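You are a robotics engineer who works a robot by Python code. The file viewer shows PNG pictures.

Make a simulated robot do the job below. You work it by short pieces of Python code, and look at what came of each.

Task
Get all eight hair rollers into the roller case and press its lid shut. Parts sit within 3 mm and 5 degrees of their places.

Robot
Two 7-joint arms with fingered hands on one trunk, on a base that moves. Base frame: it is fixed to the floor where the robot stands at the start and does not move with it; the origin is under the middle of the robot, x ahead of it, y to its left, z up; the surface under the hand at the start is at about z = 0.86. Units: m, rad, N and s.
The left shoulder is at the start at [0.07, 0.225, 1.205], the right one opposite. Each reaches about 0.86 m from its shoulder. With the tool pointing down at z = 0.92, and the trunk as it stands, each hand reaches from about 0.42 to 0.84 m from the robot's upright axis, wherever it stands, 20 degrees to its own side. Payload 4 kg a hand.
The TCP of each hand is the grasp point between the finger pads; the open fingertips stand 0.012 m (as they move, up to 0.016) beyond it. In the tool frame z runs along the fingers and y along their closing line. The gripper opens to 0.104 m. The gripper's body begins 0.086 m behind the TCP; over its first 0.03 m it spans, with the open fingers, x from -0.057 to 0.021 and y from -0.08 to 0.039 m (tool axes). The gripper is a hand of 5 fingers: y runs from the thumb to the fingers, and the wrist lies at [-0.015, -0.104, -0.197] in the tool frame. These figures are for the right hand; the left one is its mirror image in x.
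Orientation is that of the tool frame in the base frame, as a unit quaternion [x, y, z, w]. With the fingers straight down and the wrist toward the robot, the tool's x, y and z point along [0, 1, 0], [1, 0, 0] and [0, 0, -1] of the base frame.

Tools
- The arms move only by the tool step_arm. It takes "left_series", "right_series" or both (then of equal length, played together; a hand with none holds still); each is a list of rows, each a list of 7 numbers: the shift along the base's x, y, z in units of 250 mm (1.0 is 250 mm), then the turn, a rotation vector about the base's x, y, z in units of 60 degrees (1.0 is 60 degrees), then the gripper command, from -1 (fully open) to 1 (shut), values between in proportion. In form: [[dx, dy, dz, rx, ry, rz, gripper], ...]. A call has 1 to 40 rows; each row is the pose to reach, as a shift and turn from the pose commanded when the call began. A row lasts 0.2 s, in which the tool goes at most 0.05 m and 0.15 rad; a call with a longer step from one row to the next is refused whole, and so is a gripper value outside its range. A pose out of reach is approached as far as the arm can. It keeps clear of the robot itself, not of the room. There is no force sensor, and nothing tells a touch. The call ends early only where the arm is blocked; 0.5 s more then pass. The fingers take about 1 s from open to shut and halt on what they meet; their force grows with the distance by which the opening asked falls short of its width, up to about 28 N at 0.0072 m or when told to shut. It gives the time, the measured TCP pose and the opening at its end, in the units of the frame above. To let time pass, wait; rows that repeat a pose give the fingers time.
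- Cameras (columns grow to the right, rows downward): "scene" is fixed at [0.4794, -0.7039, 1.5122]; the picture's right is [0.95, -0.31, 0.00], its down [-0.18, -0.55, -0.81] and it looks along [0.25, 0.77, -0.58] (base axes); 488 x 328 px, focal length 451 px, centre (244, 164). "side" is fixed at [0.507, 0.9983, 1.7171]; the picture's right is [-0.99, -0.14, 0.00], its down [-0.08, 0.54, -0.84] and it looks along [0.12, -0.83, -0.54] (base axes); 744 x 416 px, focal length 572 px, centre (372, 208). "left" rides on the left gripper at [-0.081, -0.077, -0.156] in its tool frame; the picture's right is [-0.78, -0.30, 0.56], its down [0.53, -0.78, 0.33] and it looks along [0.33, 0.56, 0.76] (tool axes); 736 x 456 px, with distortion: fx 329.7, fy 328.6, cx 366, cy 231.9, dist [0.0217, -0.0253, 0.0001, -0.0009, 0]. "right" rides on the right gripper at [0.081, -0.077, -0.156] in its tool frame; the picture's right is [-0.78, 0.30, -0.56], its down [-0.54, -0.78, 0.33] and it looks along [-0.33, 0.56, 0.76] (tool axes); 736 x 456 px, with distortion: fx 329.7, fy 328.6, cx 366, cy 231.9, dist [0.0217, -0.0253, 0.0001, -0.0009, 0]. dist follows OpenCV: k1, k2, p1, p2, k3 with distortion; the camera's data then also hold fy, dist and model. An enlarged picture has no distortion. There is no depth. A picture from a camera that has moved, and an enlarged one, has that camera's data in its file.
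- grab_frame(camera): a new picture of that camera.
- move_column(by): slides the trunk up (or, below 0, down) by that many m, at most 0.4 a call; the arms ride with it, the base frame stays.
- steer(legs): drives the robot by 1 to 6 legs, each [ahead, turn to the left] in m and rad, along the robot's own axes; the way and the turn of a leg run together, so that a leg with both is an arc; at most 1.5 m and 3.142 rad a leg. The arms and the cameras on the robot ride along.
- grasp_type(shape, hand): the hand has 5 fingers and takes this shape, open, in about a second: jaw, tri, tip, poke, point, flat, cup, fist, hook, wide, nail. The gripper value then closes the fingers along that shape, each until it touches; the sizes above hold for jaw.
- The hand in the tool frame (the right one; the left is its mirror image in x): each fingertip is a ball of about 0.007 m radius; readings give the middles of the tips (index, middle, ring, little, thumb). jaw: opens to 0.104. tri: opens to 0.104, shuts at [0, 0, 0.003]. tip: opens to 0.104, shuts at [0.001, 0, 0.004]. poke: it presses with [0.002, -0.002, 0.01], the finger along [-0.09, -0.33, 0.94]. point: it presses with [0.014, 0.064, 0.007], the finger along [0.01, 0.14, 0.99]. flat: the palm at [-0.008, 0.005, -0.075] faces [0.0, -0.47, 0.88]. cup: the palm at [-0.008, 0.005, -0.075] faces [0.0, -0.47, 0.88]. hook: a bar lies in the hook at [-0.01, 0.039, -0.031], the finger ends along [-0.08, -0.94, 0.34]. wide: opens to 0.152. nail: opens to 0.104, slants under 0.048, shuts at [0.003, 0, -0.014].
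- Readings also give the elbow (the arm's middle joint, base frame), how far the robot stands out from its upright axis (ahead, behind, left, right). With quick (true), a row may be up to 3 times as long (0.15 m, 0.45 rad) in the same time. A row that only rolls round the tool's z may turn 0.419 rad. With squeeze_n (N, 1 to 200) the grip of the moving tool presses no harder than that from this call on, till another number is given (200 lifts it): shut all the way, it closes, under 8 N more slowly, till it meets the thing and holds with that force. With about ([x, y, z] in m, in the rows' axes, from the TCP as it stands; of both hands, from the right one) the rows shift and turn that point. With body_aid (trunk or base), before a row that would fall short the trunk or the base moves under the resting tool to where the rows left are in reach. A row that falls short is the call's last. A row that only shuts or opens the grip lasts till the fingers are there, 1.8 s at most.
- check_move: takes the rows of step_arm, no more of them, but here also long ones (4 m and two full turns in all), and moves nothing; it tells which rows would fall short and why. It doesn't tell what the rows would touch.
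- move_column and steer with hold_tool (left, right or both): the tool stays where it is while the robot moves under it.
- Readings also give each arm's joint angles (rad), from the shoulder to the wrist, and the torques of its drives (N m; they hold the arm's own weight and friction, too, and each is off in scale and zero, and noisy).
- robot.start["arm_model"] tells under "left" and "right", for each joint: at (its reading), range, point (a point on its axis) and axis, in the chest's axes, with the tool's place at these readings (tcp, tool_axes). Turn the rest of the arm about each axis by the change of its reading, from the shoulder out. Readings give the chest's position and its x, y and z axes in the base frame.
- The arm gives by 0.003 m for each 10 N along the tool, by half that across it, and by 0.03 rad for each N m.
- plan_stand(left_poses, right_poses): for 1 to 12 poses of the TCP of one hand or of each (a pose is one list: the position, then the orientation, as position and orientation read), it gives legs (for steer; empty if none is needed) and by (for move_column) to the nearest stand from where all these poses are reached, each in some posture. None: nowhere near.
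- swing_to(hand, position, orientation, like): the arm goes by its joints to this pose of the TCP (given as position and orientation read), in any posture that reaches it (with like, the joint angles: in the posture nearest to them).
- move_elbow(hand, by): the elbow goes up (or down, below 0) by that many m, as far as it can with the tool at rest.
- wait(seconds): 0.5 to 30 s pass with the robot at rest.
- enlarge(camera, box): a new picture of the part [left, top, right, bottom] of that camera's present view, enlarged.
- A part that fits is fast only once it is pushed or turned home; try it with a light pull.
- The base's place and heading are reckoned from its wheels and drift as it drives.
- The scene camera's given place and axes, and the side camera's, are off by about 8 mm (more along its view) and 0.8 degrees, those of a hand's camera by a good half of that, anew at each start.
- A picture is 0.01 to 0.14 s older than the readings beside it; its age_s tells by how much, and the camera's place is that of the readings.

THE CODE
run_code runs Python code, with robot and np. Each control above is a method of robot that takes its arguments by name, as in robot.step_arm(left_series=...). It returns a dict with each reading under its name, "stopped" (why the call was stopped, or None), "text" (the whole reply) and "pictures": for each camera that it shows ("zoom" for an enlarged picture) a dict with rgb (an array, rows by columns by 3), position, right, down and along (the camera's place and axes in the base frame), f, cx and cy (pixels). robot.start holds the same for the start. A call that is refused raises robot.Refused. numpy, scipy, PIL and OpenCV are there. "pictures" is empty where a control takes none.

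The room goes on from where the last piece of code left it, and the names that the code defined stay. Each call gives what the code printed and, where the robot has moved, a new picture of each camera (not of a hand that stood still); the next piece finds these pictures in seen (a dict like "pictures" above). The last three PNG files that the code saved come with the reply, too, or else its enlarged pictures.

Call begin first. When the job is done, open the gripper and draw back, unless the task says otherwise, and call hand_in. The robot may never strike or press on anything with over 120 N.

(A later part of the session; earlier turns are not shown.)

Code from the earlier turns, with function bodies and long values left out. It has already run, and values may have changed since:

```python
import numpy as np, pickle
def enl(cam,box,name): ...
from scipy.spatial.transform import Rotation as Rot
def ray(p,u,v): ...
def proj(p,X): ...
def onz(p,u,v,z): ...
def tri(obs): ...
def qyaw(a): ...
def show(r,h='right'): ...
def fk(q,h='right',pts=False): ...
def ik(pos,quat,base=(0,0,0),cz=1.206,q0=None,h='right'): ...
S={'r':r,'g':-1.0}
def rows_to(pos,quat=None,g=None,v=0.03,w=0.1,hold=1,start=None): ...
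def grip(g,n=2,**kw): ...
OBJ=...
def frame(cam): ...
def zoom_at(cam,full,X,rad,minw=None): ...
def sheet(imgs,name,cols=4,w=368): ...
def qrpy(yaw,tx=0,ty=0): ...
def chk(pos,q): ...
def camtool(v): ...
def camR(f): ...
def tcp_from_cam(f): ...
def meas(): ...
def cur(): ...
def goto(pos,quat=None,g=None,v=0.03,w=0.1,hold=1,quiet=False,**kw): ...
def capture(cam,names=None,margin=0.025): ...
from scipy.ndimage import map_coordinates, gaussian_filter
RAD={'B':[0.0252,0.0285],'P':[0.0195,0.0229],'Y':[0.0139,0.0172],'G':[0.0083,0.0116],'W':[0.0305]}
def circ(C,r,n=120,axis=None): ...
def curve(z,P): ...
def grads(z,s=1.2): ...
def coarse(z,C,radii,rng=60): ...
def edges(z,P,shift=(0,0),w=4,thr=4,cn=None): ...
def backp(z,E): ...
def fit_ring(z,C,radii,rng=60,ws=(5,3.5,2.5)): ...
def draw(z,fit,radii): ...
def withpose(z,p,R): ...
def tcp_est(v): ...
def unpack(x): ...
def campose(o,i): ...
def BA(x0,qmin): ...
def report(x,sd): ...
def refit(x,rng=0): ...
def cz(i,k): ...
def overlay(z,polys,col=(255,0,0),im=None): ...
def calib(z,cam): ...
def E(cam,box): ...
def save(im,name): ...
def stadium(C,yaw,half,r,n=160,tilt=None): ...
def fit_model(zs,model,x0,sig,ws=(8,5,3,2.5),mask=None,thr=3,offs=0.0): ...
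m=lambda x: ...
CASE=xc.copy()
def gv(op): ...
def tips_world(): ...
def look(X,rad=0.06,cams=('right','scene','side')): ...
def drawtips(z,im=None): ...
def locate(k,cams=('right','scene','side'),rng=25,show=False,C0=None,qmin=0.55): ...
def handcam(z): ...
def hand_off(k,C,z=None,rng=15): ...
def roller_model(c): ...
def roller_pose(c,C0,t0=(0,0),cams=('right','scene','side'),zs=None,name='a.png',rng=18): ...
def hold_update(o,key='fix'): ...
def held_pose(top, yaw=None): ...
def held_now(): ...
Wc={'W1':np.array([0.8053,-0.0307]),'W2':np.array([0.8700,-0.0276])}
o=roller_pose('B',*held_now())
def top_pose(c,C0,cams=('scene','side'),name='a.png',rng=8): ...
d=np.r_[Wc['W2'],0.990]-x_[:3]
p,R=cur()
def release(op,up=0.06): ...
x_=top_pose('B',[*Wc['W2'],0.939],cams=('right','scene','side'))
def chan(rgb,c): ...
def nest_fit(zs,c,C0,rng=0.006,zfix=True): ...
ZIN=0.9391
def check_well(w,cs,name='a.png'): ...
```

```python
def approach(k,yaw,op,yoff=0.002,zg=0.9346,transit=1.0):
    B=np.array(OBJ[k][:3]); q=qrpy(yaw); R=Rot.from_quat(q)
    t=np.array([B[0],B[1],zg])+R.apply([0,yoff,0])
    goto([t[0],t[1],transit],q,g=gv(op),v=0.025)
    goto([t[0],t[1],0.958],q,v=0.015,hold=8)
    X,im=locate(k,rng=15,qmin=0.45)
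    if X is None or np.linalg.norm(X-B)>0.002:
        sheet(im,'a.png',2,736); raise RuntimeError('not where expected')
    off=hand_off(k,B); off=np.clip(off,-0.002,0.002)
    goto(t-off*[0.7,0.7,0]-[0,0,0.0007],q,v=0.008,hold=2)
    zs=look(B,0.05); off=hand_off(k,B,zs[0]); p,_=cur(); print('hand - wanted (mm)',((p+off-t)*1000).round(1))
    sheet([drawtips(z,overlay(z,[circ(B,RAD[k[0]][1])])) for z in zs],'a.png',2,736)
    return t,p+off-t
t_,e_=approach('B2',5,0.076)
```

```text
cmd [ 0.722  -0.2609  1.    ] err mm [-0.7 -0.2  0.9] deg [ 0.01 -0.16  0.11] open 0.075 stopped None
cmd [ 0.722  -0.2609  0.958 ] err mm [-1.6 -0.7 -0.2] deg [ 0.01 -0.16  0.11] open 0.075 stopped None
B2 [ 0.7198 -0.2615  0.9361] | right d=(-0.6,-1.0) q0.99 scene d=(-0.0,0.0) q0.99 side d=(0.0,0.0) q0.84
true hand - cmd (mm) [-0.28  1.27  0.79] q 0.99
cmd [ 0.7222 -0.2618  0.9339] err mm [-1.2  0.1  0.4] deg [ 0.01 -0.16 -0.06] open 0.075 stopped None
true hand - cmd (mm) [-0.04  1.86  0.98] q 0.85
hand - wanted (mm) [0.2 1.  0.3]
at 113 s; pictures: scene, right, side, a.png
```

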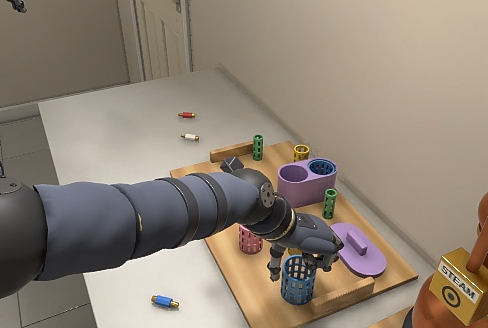

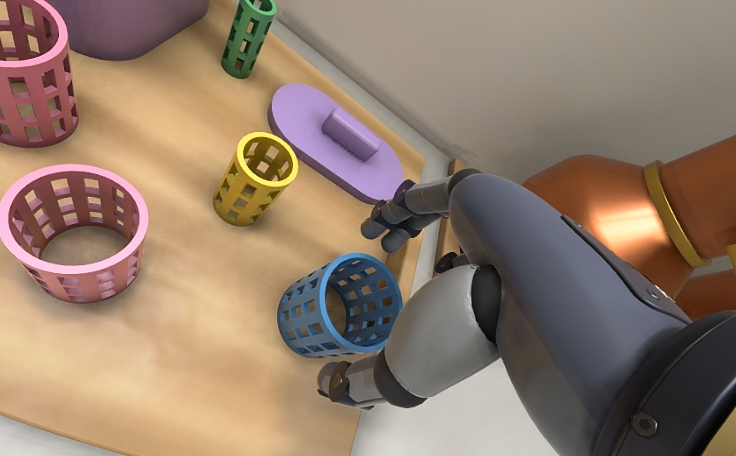

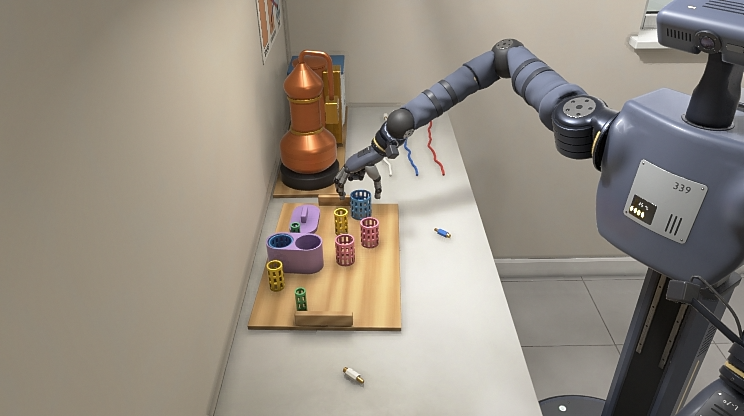

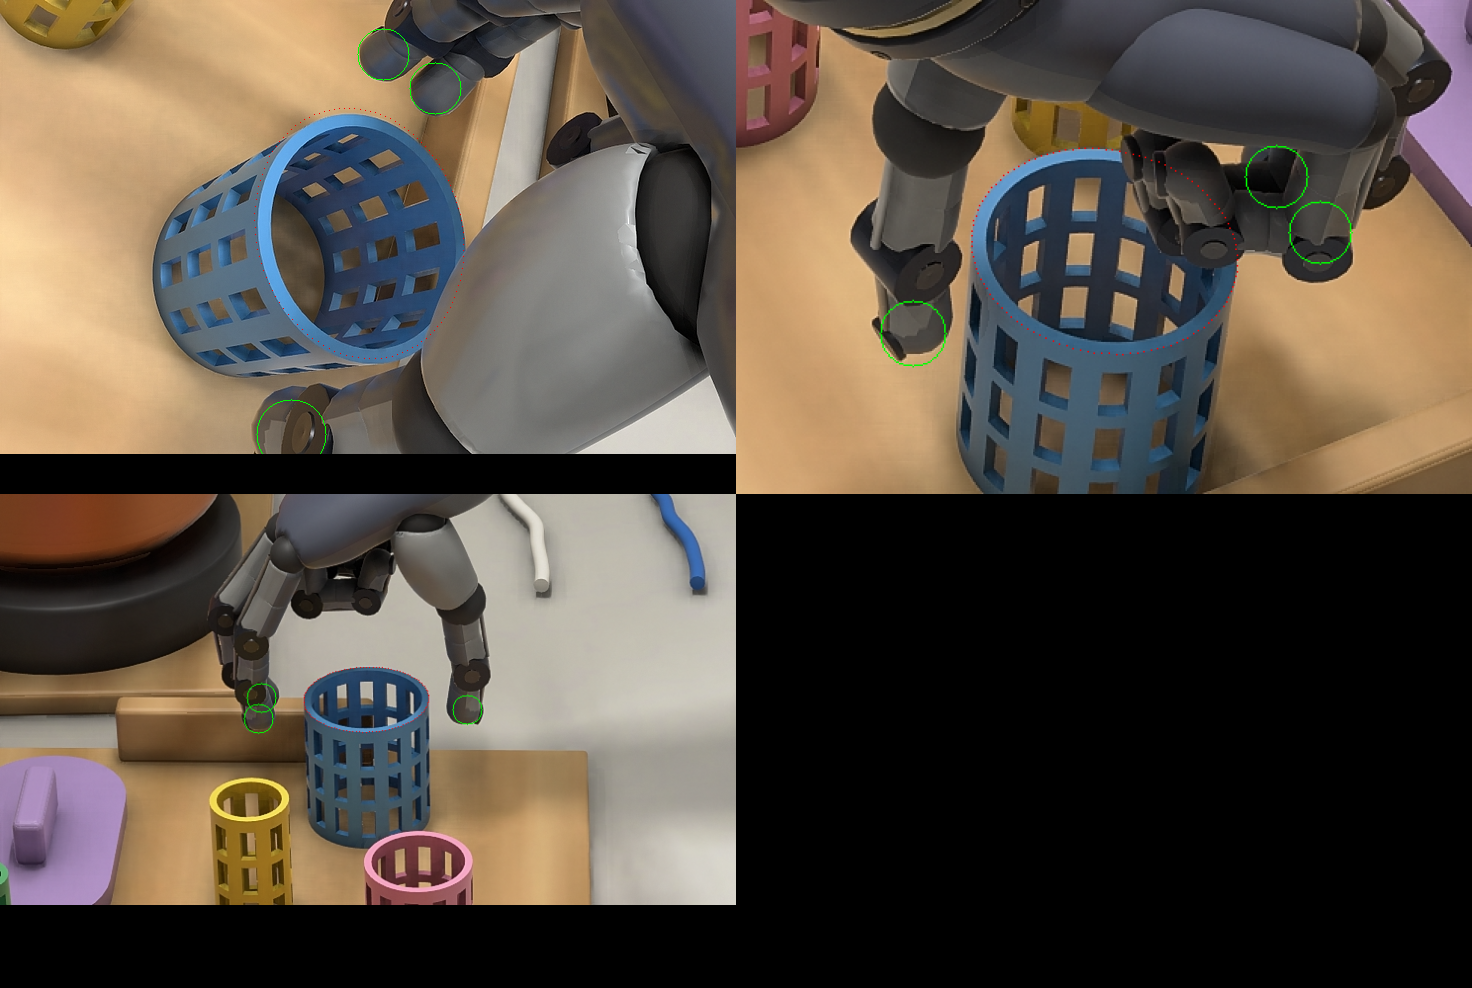

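```python
def close_lift(k,e,sq=4,z=1.022):
    p,R=cur(); 
    if np.linalg.norm(e)>0.0006: goto(p-np.clip(e,-0.002,0.002)*0.8,None,hold=2)
    grip(1,n=3,squeeze_n=sq)
    p,R=cur(); goto([p[0],p[1],z],None,v=0.012,hold=3); T=np.array(S['r']['right_fingertips'])[[0,1,4]]; print(T.tolist())
    p,R=cur(); yo=T[2,1]+RAD[k[0]][1]+0.006 if S['r']['right_shape']=='tri' else (T[0,1]+T[2,1])/2
    return roller_pose(k[0],p+R.apply([0,yo,-0.0025]))
o=close_lift('B2',e_)
```

```text
cmd [ 0.7221 -0.2626  0.9337] err mm [-0.8  1.2  0.1] deg [ 0.01 -0.16  0.11] open 0.075 stopped None
grip 1 open 0.0503 tips [[0.0091, 0.0316, 0.0036], [-0.009, 0.031, 0.0034], [0.0001, -0.0344, 0.0024]] None
cmd [ 0.7221 -0.2626  1.022 ] err mm [-0.8  0.7  1. ] deg [ 0.01 -0.16  0.11] open 0.0502 stopped None
[[0.0091, 0.0316, 0.0036], [-0.009, 0.031, 0.0034], [0.0011, -0.0344, 0.0032]]
hand cam: top [ 0.7217 -0.2622  1.0237] tilt deg [ 0.93 -0.52] (261, 0.9540229885057471) in tool mm [ 0.4 -0.4 -1.7]
fixed   : top [ 0.7219 -0.2602  1.024 ] tilt deg [ 0.85 -0.66] (498, 0.9718875502008032) bottom [ 0.7226 -0.2593  0.9624]
at 119 s; pictures: scene, right, side, a.png
```

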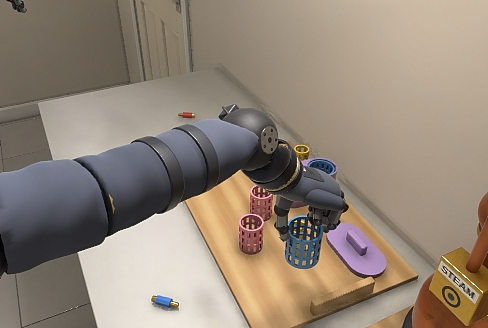

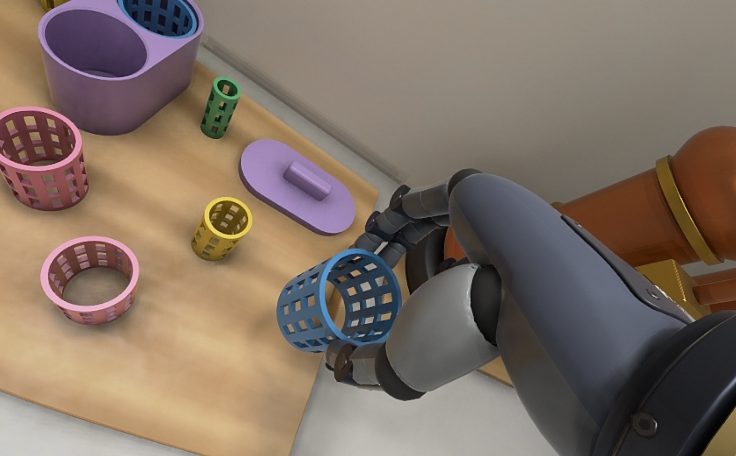

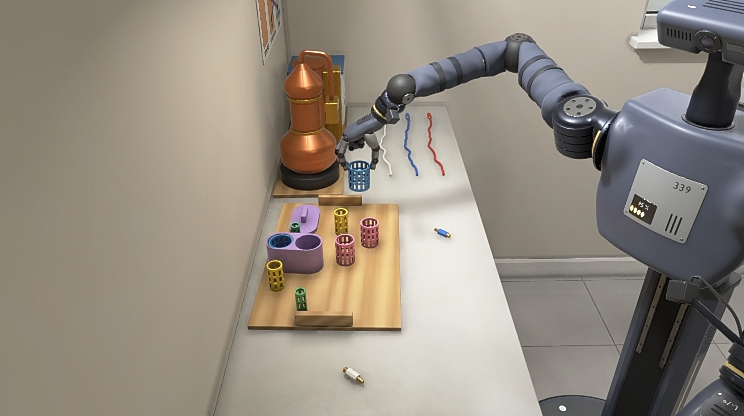

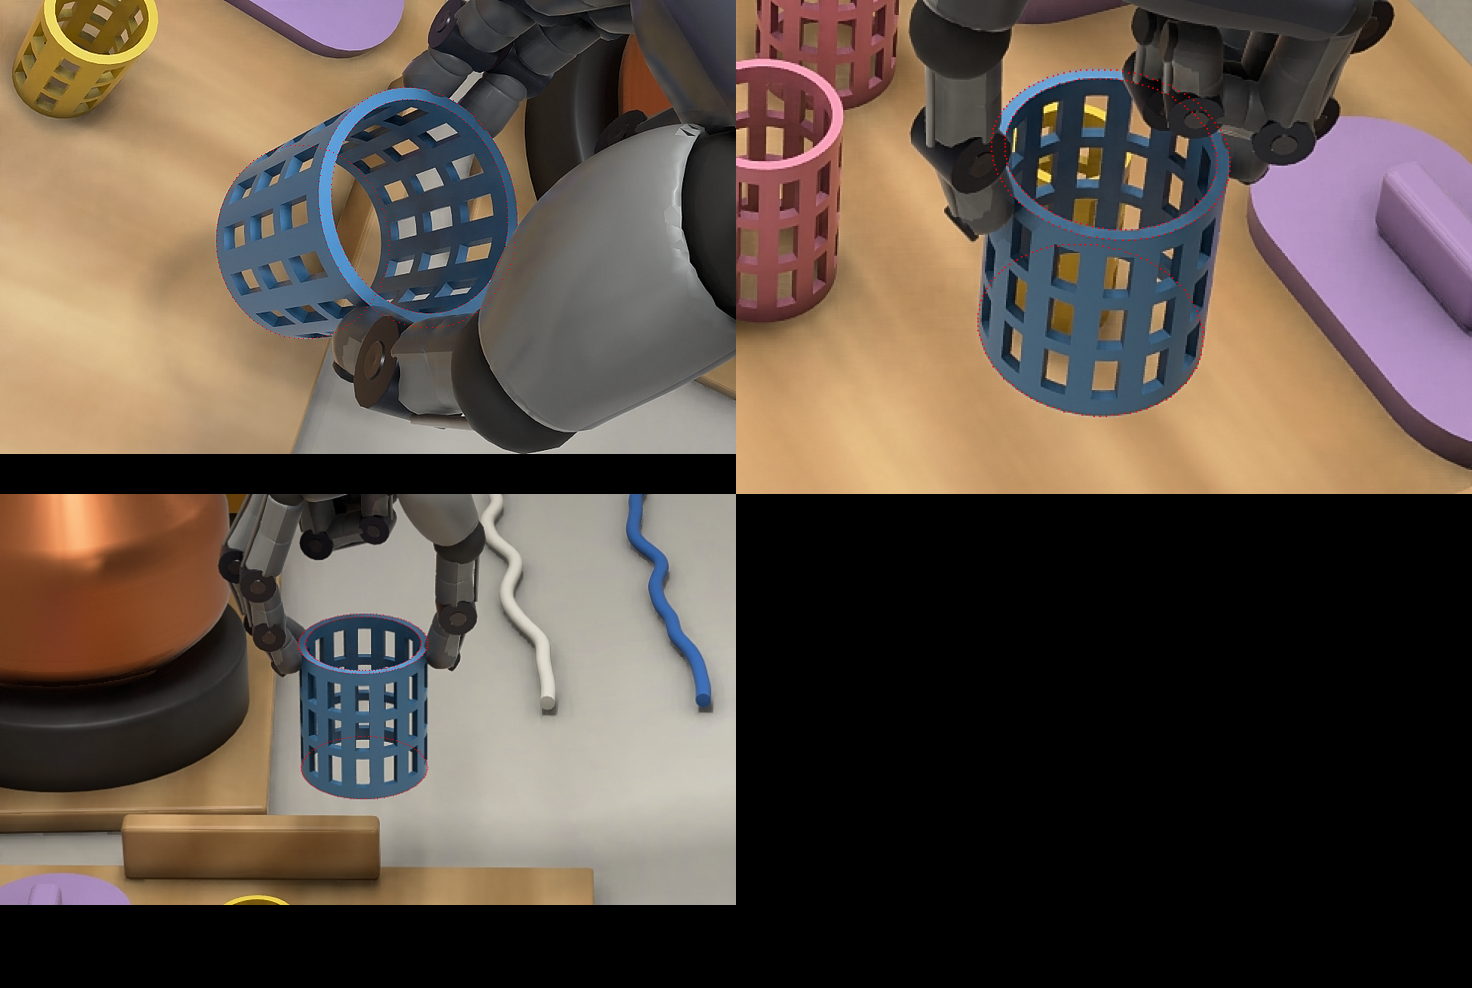

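```python
def case_check(upd=False):
    zs=look(CASE[:3],0.055,('scene','side')); m=lambda x:[stadium(x[:3],x[3],CASE[4],CASE[5])]
    x,q=fit_model(zs,m,CASE[:4],[.003,.003,.003,.05],ws=(3,2.5,2))
    print('case moved mm',((x[:3]-CASE[:3])*1000).round(1),'deg %.2f'%np.degrees(x[3]-CASE[3]),q)
    return x,q
def hover_well(c,o,xy,yaw=None):
    hold_update(o,'hand')
    goto(*held_pose([*xy,1.024],yaw),v=0.02)
    goto(*held_pose([*xy,1.011]),v=0.01,hold=3)
    o=roller_pose(c,*held_now()); x,q=case_check()
    assert q[0]>150 and q[1]>0.8 and np.linalg.norm(x[:2]-CASE[:2])<0.001
    return o
def insert(c,o,xy,ztop=0.957):
    hold_update(o,'fix')
    goto(*held_pose([*xy,1.008]),v=0.004,hold=1)
    goto(*held_pose([*xy,0.992]),v=0.004,hold=2)
    for zt,znext in [(0.992,ztop+0.004),(ztop+0.004,ztop)]:
        x_=top_pose(c,[*xy,zt],rng=6); d=np.r_[xy,zt]-x_[:3]; print(' corr',(d*1000).round(1))
        assert np.linalg.norm(d)<0.003
        p,R=cur(); goto(p+d*[0.8,0.8,0.8]+[0,0,znext-zt],None,v=0.005,hold=2)
    x_=top_pose(c,[*xy,ztop],cams=('right','scene','side'),rng=6); print(' final off',((x_[:3]-np.r_[xy,ztop])*1000).round(1))
    return x_
o=hover_well('B',o,Wc['W1'],yaw=9)
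assert np.linalg.norm(o['bot'][:2]-Wc['W1'])<0.003
x_=insert('B',o,Wc['W1'],0.9565)
```

```text
cmd [ 0.8057 -0.0311  1.0223] err mm [-1.   0.2  1.3] deg [-0.21 -0.06 -0.24] open 0.0501 stopped None
cmd [ 0.8057 -0.0311  1.0093] err mm [-0.   0.8  1.4] deg [-0.12 -0.13 -0.24] open 0.0501 stopped None
hand cam: top [ 0.8053 -0.0307  1.011 ] tilt deg [0.   0.04] (257, 0.9688715953307393) in tool mm [ 0.4 -0.3 -1.7]
fixed   : top [ 0.8052 -0.0299  1.0111] tilt deg [-0.23 -0.06] (523, 0.9770554493307839) bottom [ 0.8053 -0.0302  0.9495]
case moved mm [-0.1  0.2  0. ] deg 0.22 (255, 0.9764705882352941)
cmd [ 0.8058 -0.0319  1.0062] err mm [-1.5  0.7 -0.2] deg [-0.12  0.07 -0.08] open 0.0501 stopped None
cmd [ 0.8058 -0.0319  0.9902] err mm [-2.2 -0.   0.5] deg [-0.12  0.07 -0.24] open 0.0497 stopped None
top [ 0.8045 -0.0315  0.9926] tilt [0.97 1.04] (424, 0.9764150943396226)
 corr [ 0.8  0.8 -0.6]
cmd [ 0.8064 -0.0312  0.9582] err mm [-2.1  0.1  0.8] deg [-0.12  0.07 -0.08] open 0.0497 stopped None
top [ 0.8048 -0.0312  0.9612] tilt [0.63 1.65] (438, 0.9748858447488584)
 corr [ 0.5  0.5 -0.7]
cmd [ 0.8068 -0.0308  0.9536] err mm [-2.  -0.1  0.9] deg [-0.12  0.07 -0.08] open 0.0497 stopped None
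top [ 0.8053 -0.0304  0.9563] tilt [0.34 1.8 ] (436, 0.9678899082568807)
 final off [ 0.   0.3 -0.2]
at 130 s; pictures: scene, right, side, a.png
```

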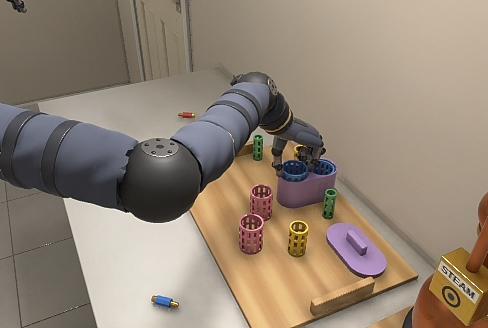

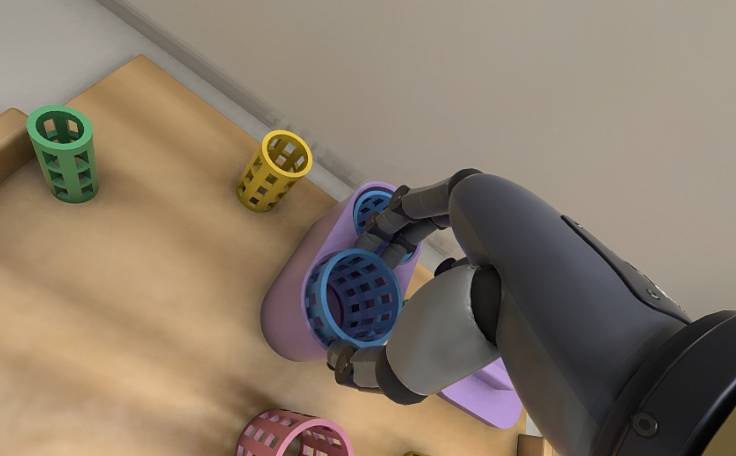

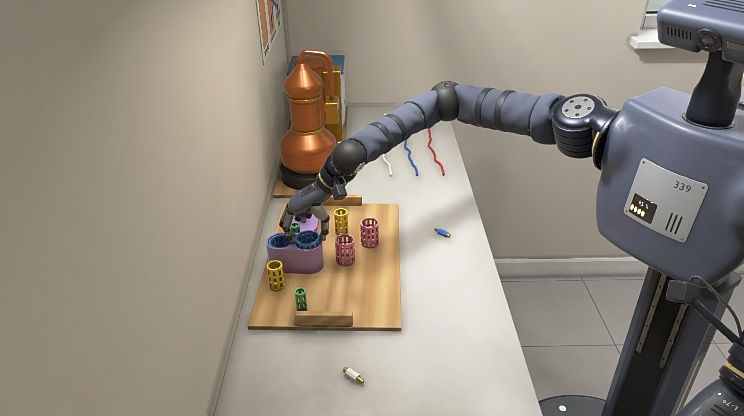

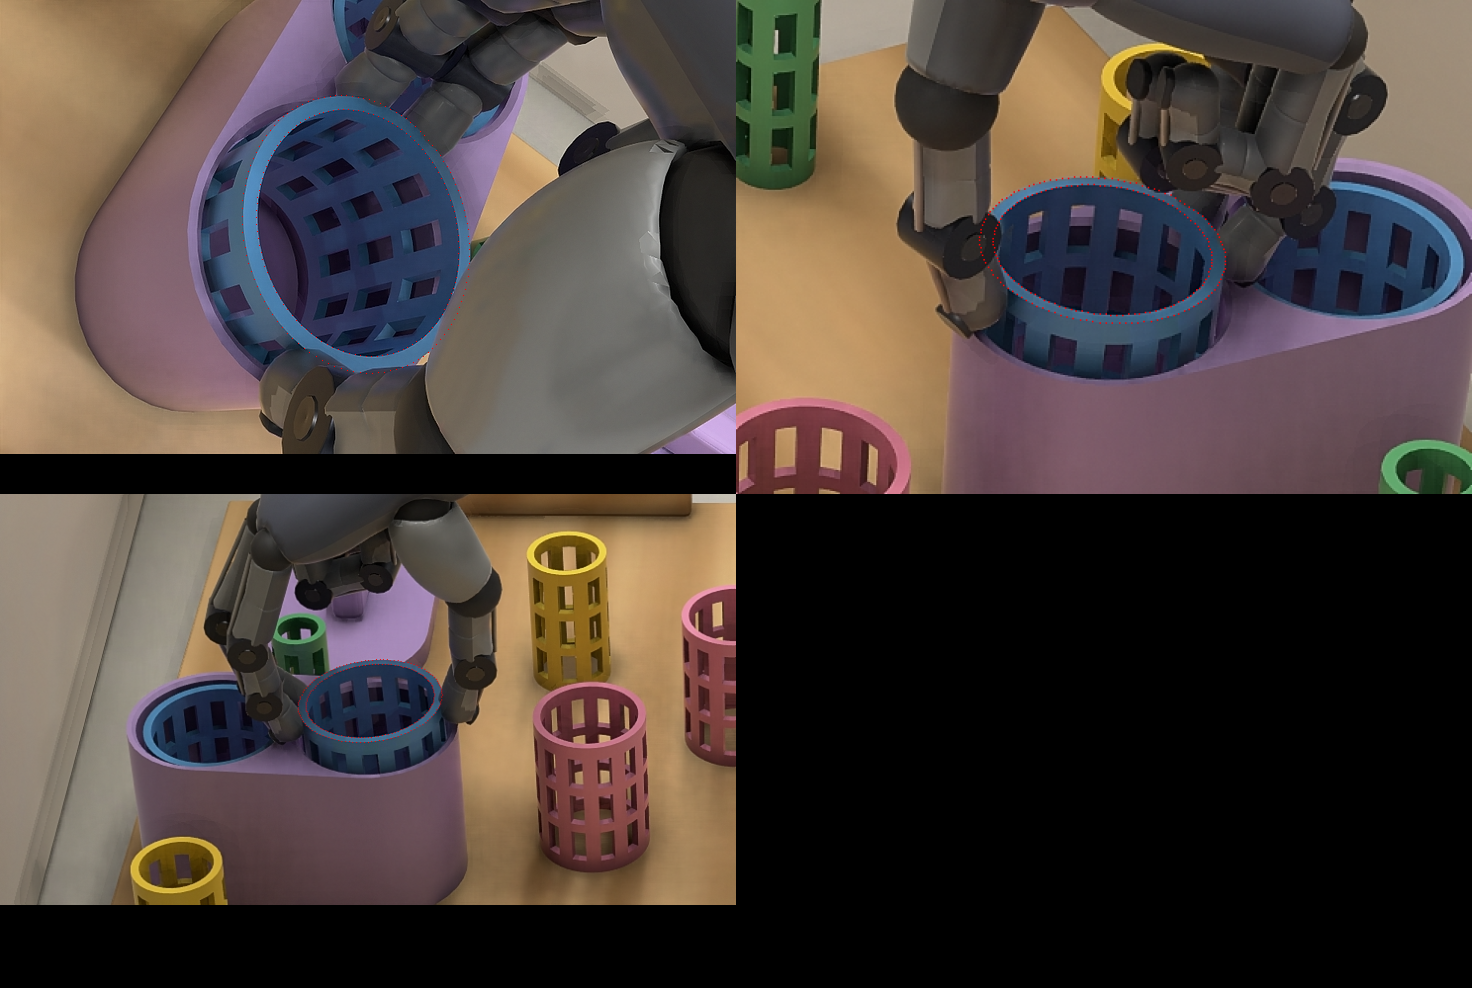

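```python
release(0.066)
res1=check_well('W1','B'); case_check()
```

```text
released 0.067 [[0.0093, 0.0396, 0.0044], [-0.008, 0.0399, 0.0045], [0.0006, -0.0413, 0.0032]]
cmd [ 0.8068 -0.0308  1.0136] err mm [-0.9  0.3  0.7] deg [-0.12  0.07 -0.08] open 0.067 stopped None
W1 well seen at [[-0.7, -0.6, 0.5], [-0.5, 0.3, 0.1]] [np.float64(0.91), np.float64(0.82)]
  B off mm [-0.9  0.6] z 0.9402 score 61
case moved mm [-0.4  0.1  0. ] deg 0.27 (318, 0.9968553459119497)
at 133 s; pictures: scene, right, side, a.png
```

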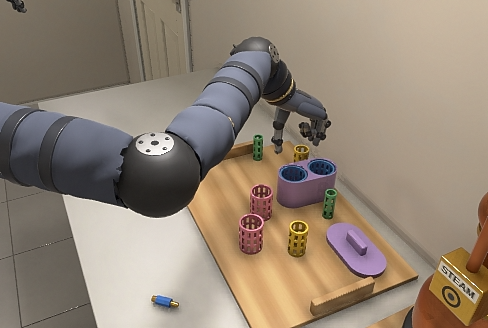

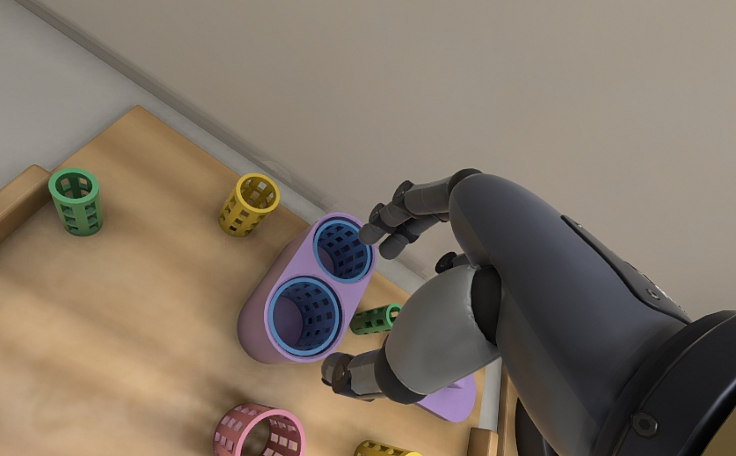

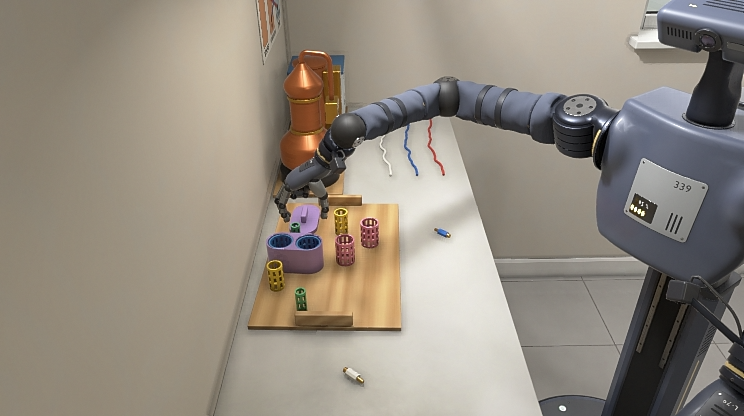

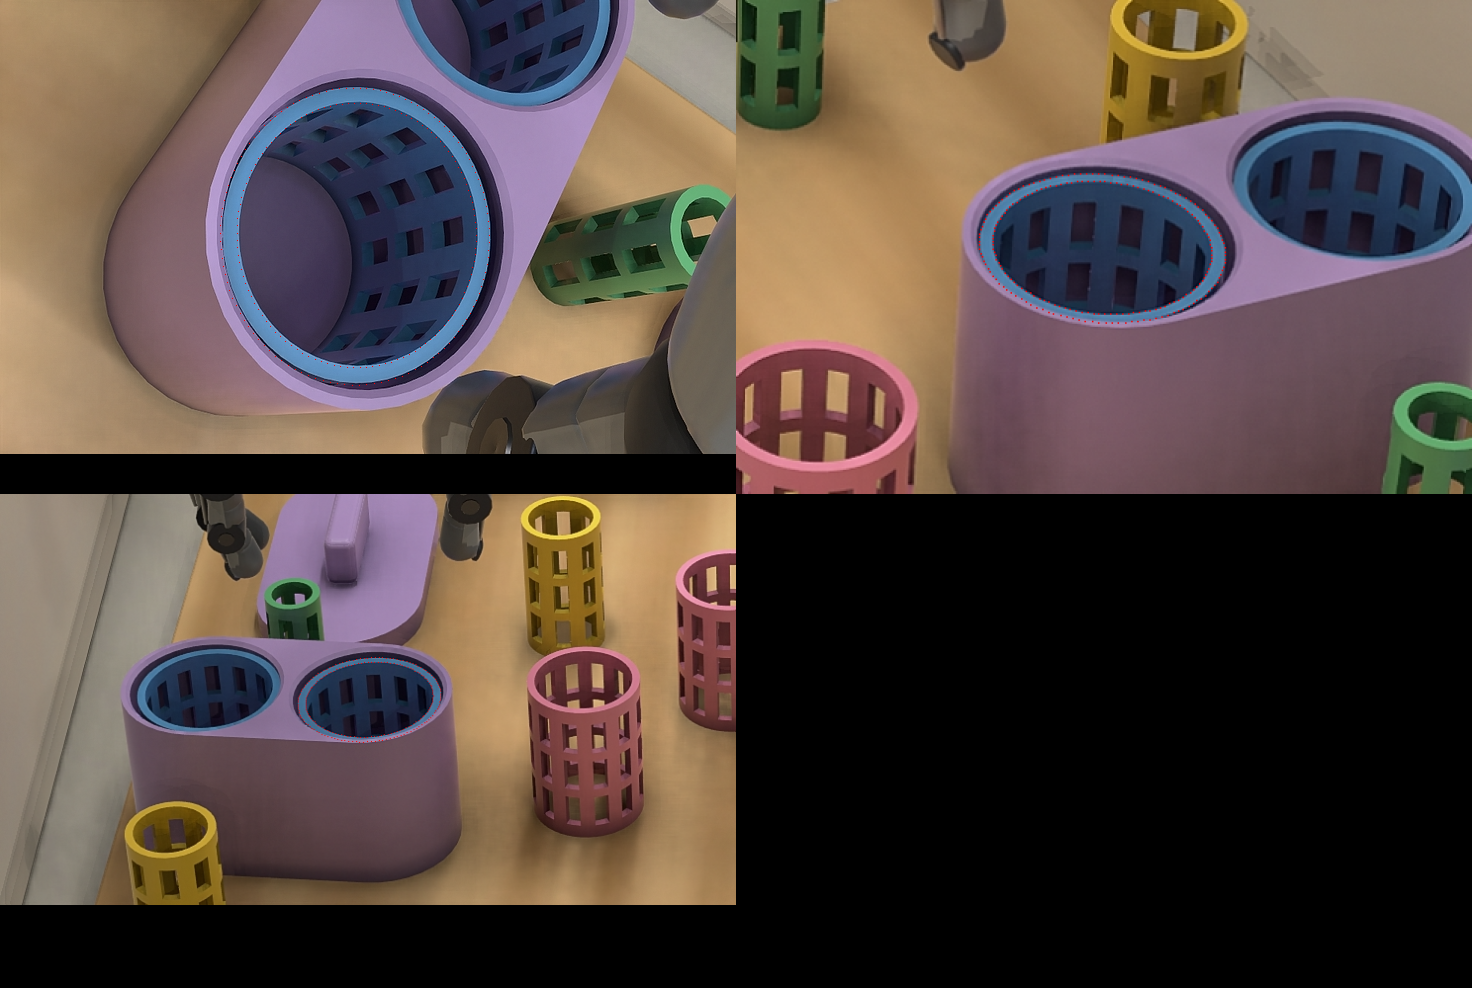

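```python
def case_update():
    x,q=case_check()
    assert q[0]>200 and q[1]>0.9
    CASE[:2]=x[:2]; CASE[3]=x[3]; u=np.array([np.cos(x[3]),np.sin(x[3])])*0.03238
    Wc['W1']=x[:2]-u; Wc['W2']=x[:2]+u; print(Wc)
case_update(); ZIN=0.9402
t_,e_=approach('P2',5,0.064,yoff=0.001)
assert np.linalg.norm(e_)<0.0025
o=close_lift('P2',e_)
```

```text
case moved mm [-0.4  0.1  0. ] deg 0.26 (318, 0.9968553459119497)
{'W1': array([ 0.8049, -0.0307]), 'W2': array([ 0.8696, -0.0273])}
cmd [ 0.6791 -0.1366  1.    ] err mm [-1.4 -0.2 -0.9] deg [-0.01  0.16  0.11] open 0.0644 stopped None
cmd [ 0.6791 -0.1366  0.958 ] err mm [-1.6  0.2  1. ] deg [-0.01  0.16  0.11] open 0.0644 stopped None
P2 [ 0.6781 -0.1365  0.9361] | right d=(0.0,0.5) q0.99 scene d=(-0.0,-0.0) q0.97 side d=(-0.0,0.0) q0.94
true hand - cmd (mm) [-1.36  0.22  1.13] q 0.98
cmd [ 0.68   -0.1368  0.9339] err mm [-0.2 -0.8  0. ] deg [-0.01  0.16  0.11] open 0.0644 stopped None
true hand - cmd (mm) [0.   0.72 0.85] q 0.98
hand - wanted (mm) [1.  0.6 0.1]
cmd [ 0.6793 -0.1372  0.9338] err mm [-1.3 -0.4  0. ] deg [-0.01  0.16  0.11] open 0.0644 stopped None
grip 1 open 0.0387 tips [[0.0087, 0.0243, 0.0047], [-0.0089, 0.0247, 0.0048], [0.0007, -0.0299, 0.0019]] None
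cmd [ 0.6793 -0.1372  1.022 ] err mm [ 0.2 -1.5  0.2] deg [-0.01  0.16  0.11] open 0.0372 stopped None
[[0.0087, 0.0243, 0.0047], [-0.0079, 0.0239, 0.005], [-0.0003, -0.0302, 0.0031]]
hand cam: top [ 0.6771 -0.1374  1.0236] tilt deg [2.26 0.  ] (278, 0.9568345323741008) in tool mm [ 0.1 -2.1 -1.6]
fixed   : top [ 0.6771 -0.1369  1.024 ] tilt deg [ 1.97 -0.04] (548, 0.9744525547445255) bottom [ 0.6772 -0.1348  0.9625]
at 146 s; pictures: scene, right, side, a.png
```

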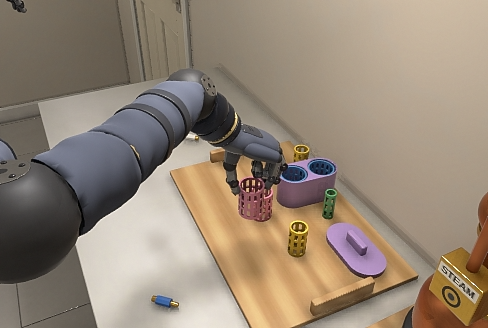

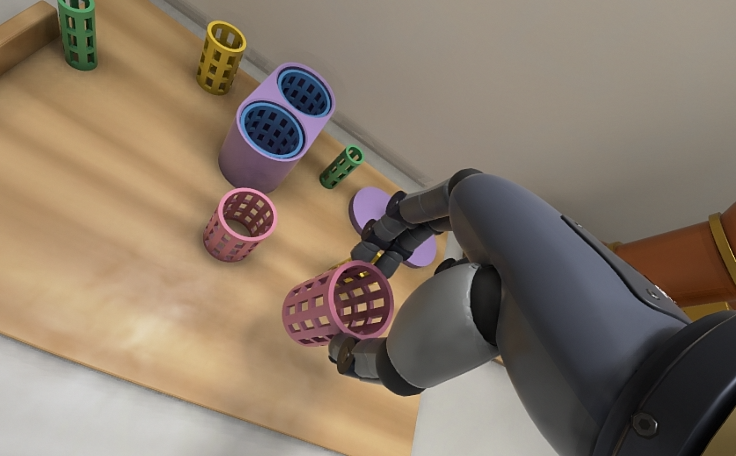

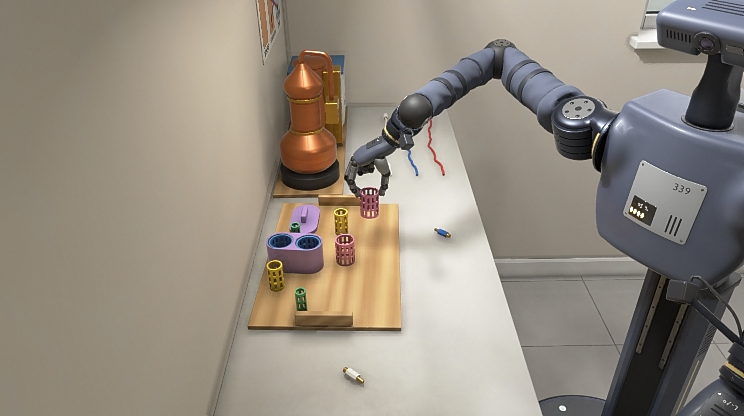

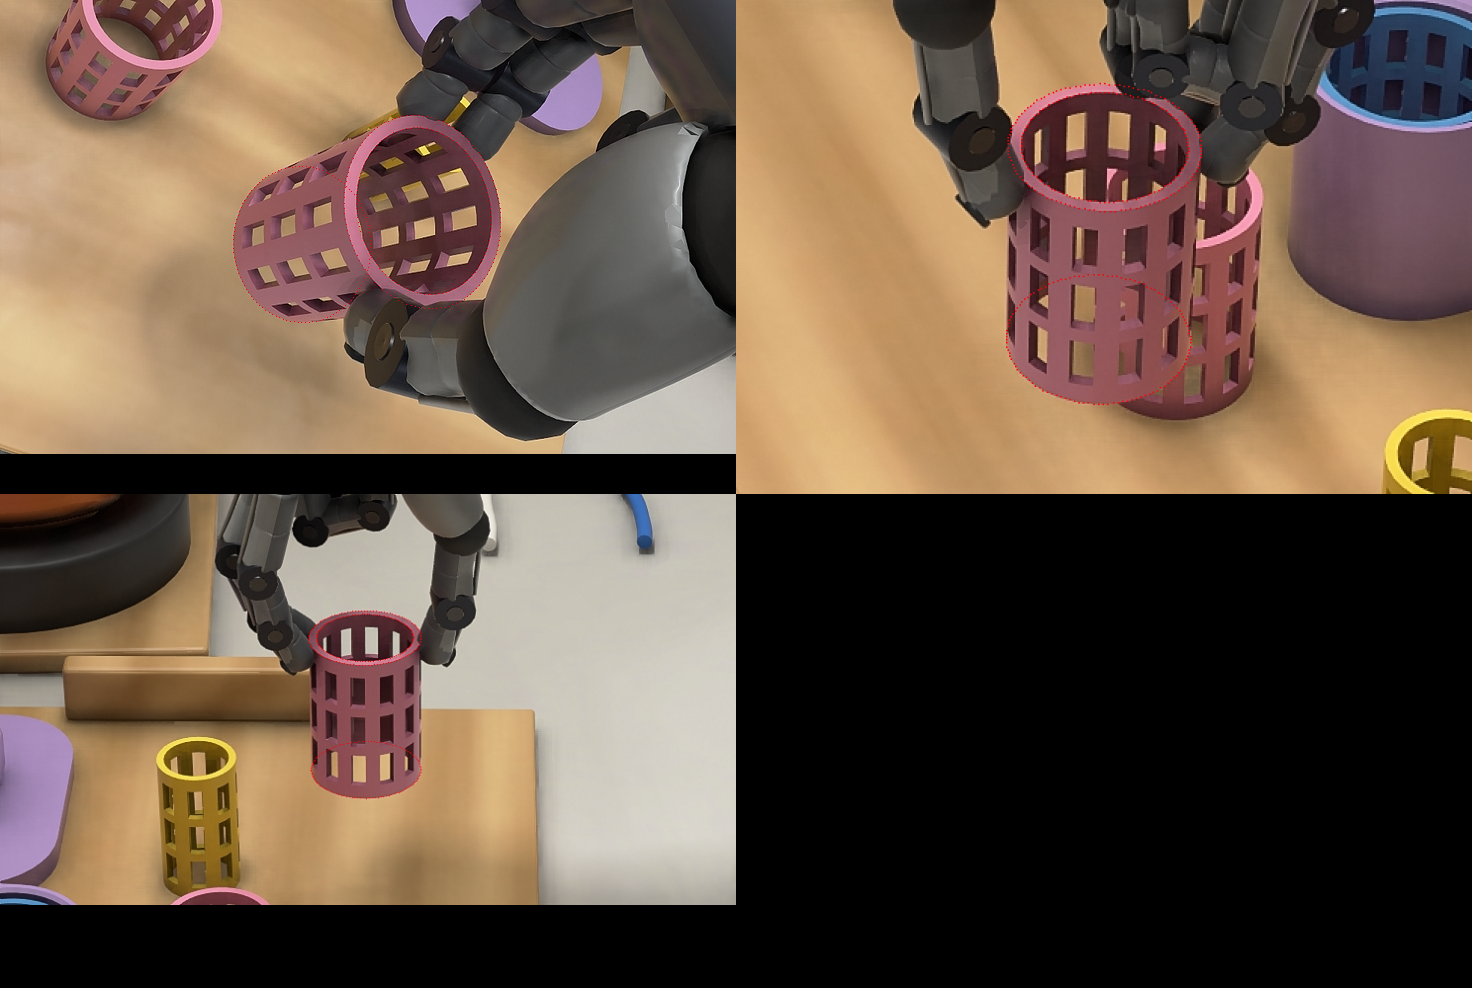

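```python
res2=check_well('W2','B',name='b.png')
xy=(res2['B'][:2]*0.6+Wc['W2']*0.4)
o=hover_well('P',o,xy,yaw=9)
assert np.linalg.norm(o['bot'][:2]-xy)<0.003
x_=insert('P',o,xy,0.9570)
```

```text
W2 well seen at [[-0.3, -0.5, 0.3], [-0.8, 2.0, 1.4]] [np.float64(0.78), np.float64(0.77)]
  B off mm [-1.1 -0.5] z 0.9402 score 62
cmd [ 0.8711 -0.0274  1.0224] err mm [-0.  -1.7  0.7] deg [0.07 0.07 0.17] open 0.0376 stopped None
cmd [ 0.8711 -0.0274  1.0094] err mm [-0.   0.5  1. ] deg [ 0.08 -0.09  0.09] open 0.0376 stopped None
hand cam: top [ 0.869  -0.0277  1.011 ] tilt deg [0.03 0.03] (278, 0.9532374100719424) in tool mm [ 0.  -2.1 -1.6]
fixed   : top [ 0.8684 -0.0278  1.012 ] tilt deg [ 0.16 -0.04] (535, 0.9850467289719627) bottom [ 0.8685 -0.0277  0.9504]
case moved mm [ 0. -0.  0.] deg 0.01 (280, 0.9892857142857143)
cmd [ 0.8716 -0.0273  1.0055] err mm [-0.7  1.4  0.8] deg [-0.18  0.07  0.01] open 0.0376 stopped None
cmd [ 0.8716 -0.0273  0.9895] err mm [-0.4  1.3  1. ] deg [-0.18  0.07  0.01] open 0.0383 stopped None
top [ 0.8688 -0.0278  0.9916] tilt [-0.46  0.53] (425, 0.9741176470588235)
 corr [0.2 0.2 0.4]
cmd [ 0.8718 -0.0271  0.9588] err mm [-0.2 -0.4 -0.2] deg [-0.18  0.07  0.01] open 0.0384 stopped None
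top [ 0.8693 -0.0276  0.9606] tilt [-0.46  0.92] (432, 0.9884259259259259)
 corr [-0.3 -0.   0.4]
cmd [ 0.8715 -0.0272  0.955 ] err mm [-0.4 -0.2  0.1] deg [-0.18  0.07  0.01] open 0.0384 stopped None
top [ 0.8686 -0.0272  0.9575] tilt [-0.45  0.89] (436, 0.9793577981651376)
 final off [-0.4  0.5  0.5]
at 156 s; pictures: scene, right, side, b.png, a.png
```

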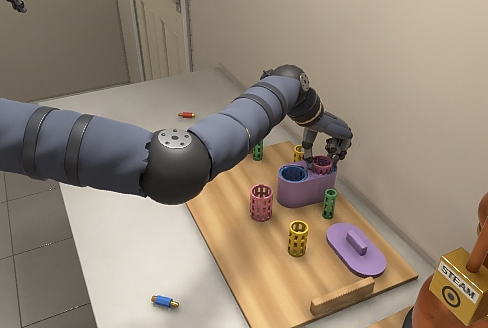

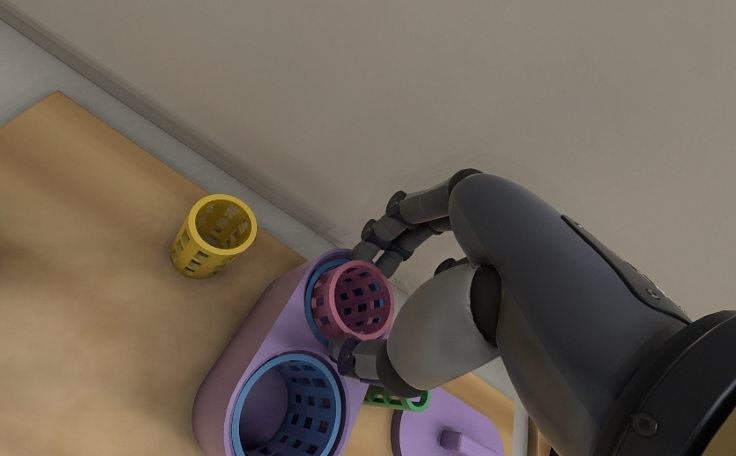

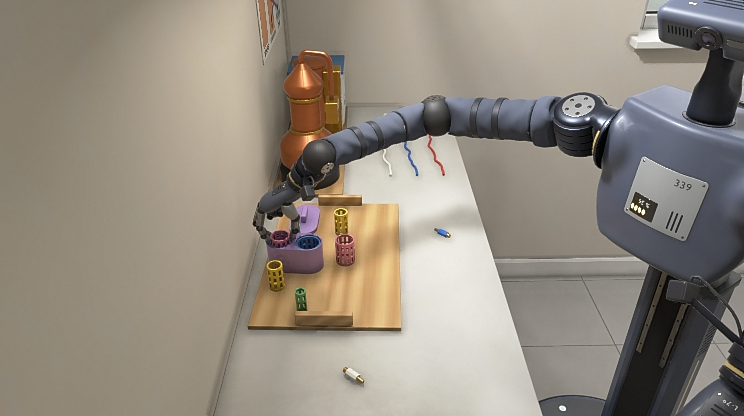

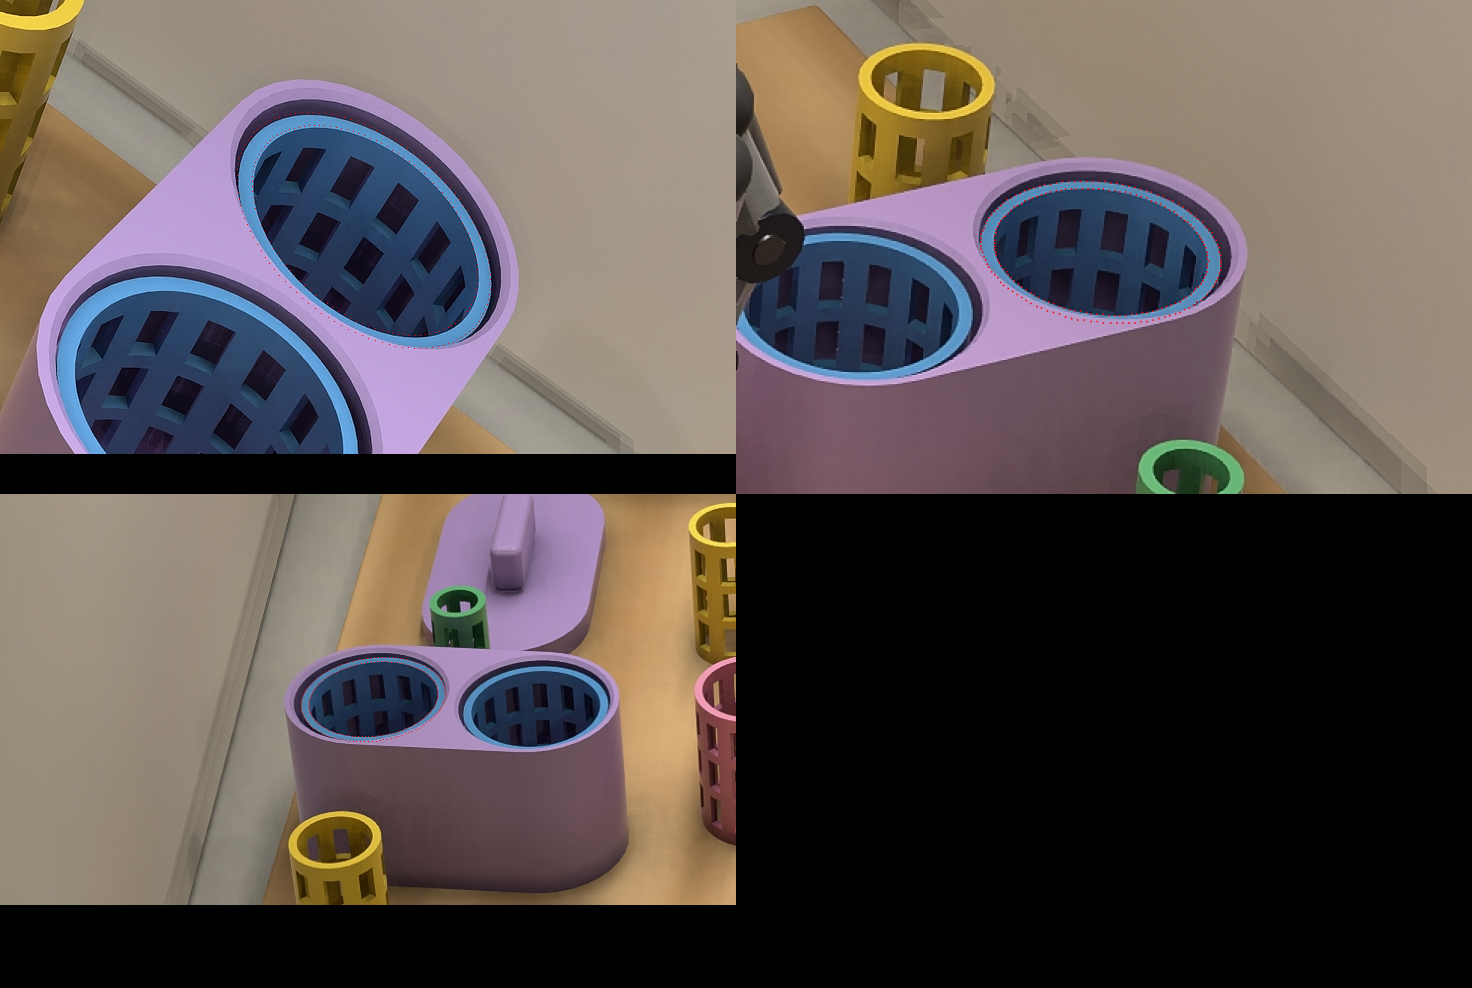

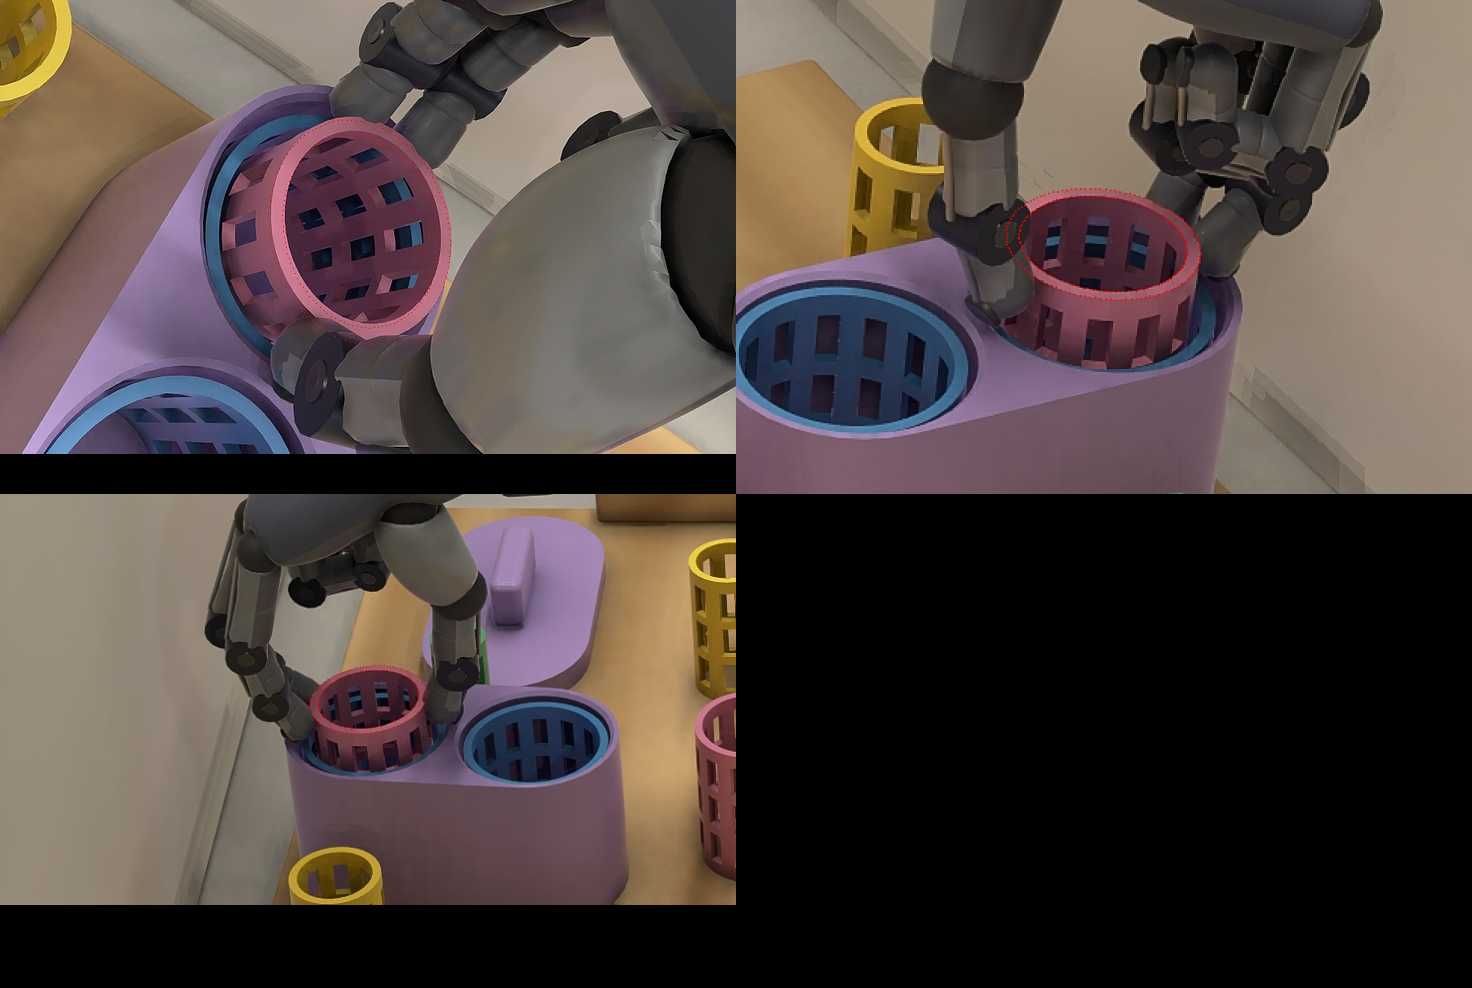

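```python
p,R=cur(); goto(p+[0.0014,0,-0.0008],None,hold=2)
x_=top_pose('P',[*Wc['W2'],0.957],rng=6)
release(0.054)
res2=check_well('W2','BP')
```

```text
cmd [ 0.8729 -0.0272  0.9542] err mm [-0.1  0.1 -0.7] deg [-0.18  0.07  0.01] open 0.0384 stopped None
top [ 0.8701 -0.0274  0.9558] tilt [-0.43  0.87] (434, 0.9815668202764977)
released 0.0534 [[0.0091, 0.0343, 0.0038], [-0.0085, 0.0343, 0.0037], [0.0001, -0.0355, 0.0031]]
cmd [ 0.8729 -0.0272  1.0142] err mm [-0.8  0.2 -0.1] deg [-0.18  0.07  0.01] open 0.0534 stopped None
W2 well seen at [[0.5, 0.8, -0.8], [-0.8, 2.1, 1.5]] [np.float64(0.83), np.float64(0.76)]
  B off mm [-1.1 -0.6] z 0.9402 score 67
  P off mm [-0.4 -3. ] z 0.9401 score 77
at 161 s; pictures: scene, right, side, a.png
```

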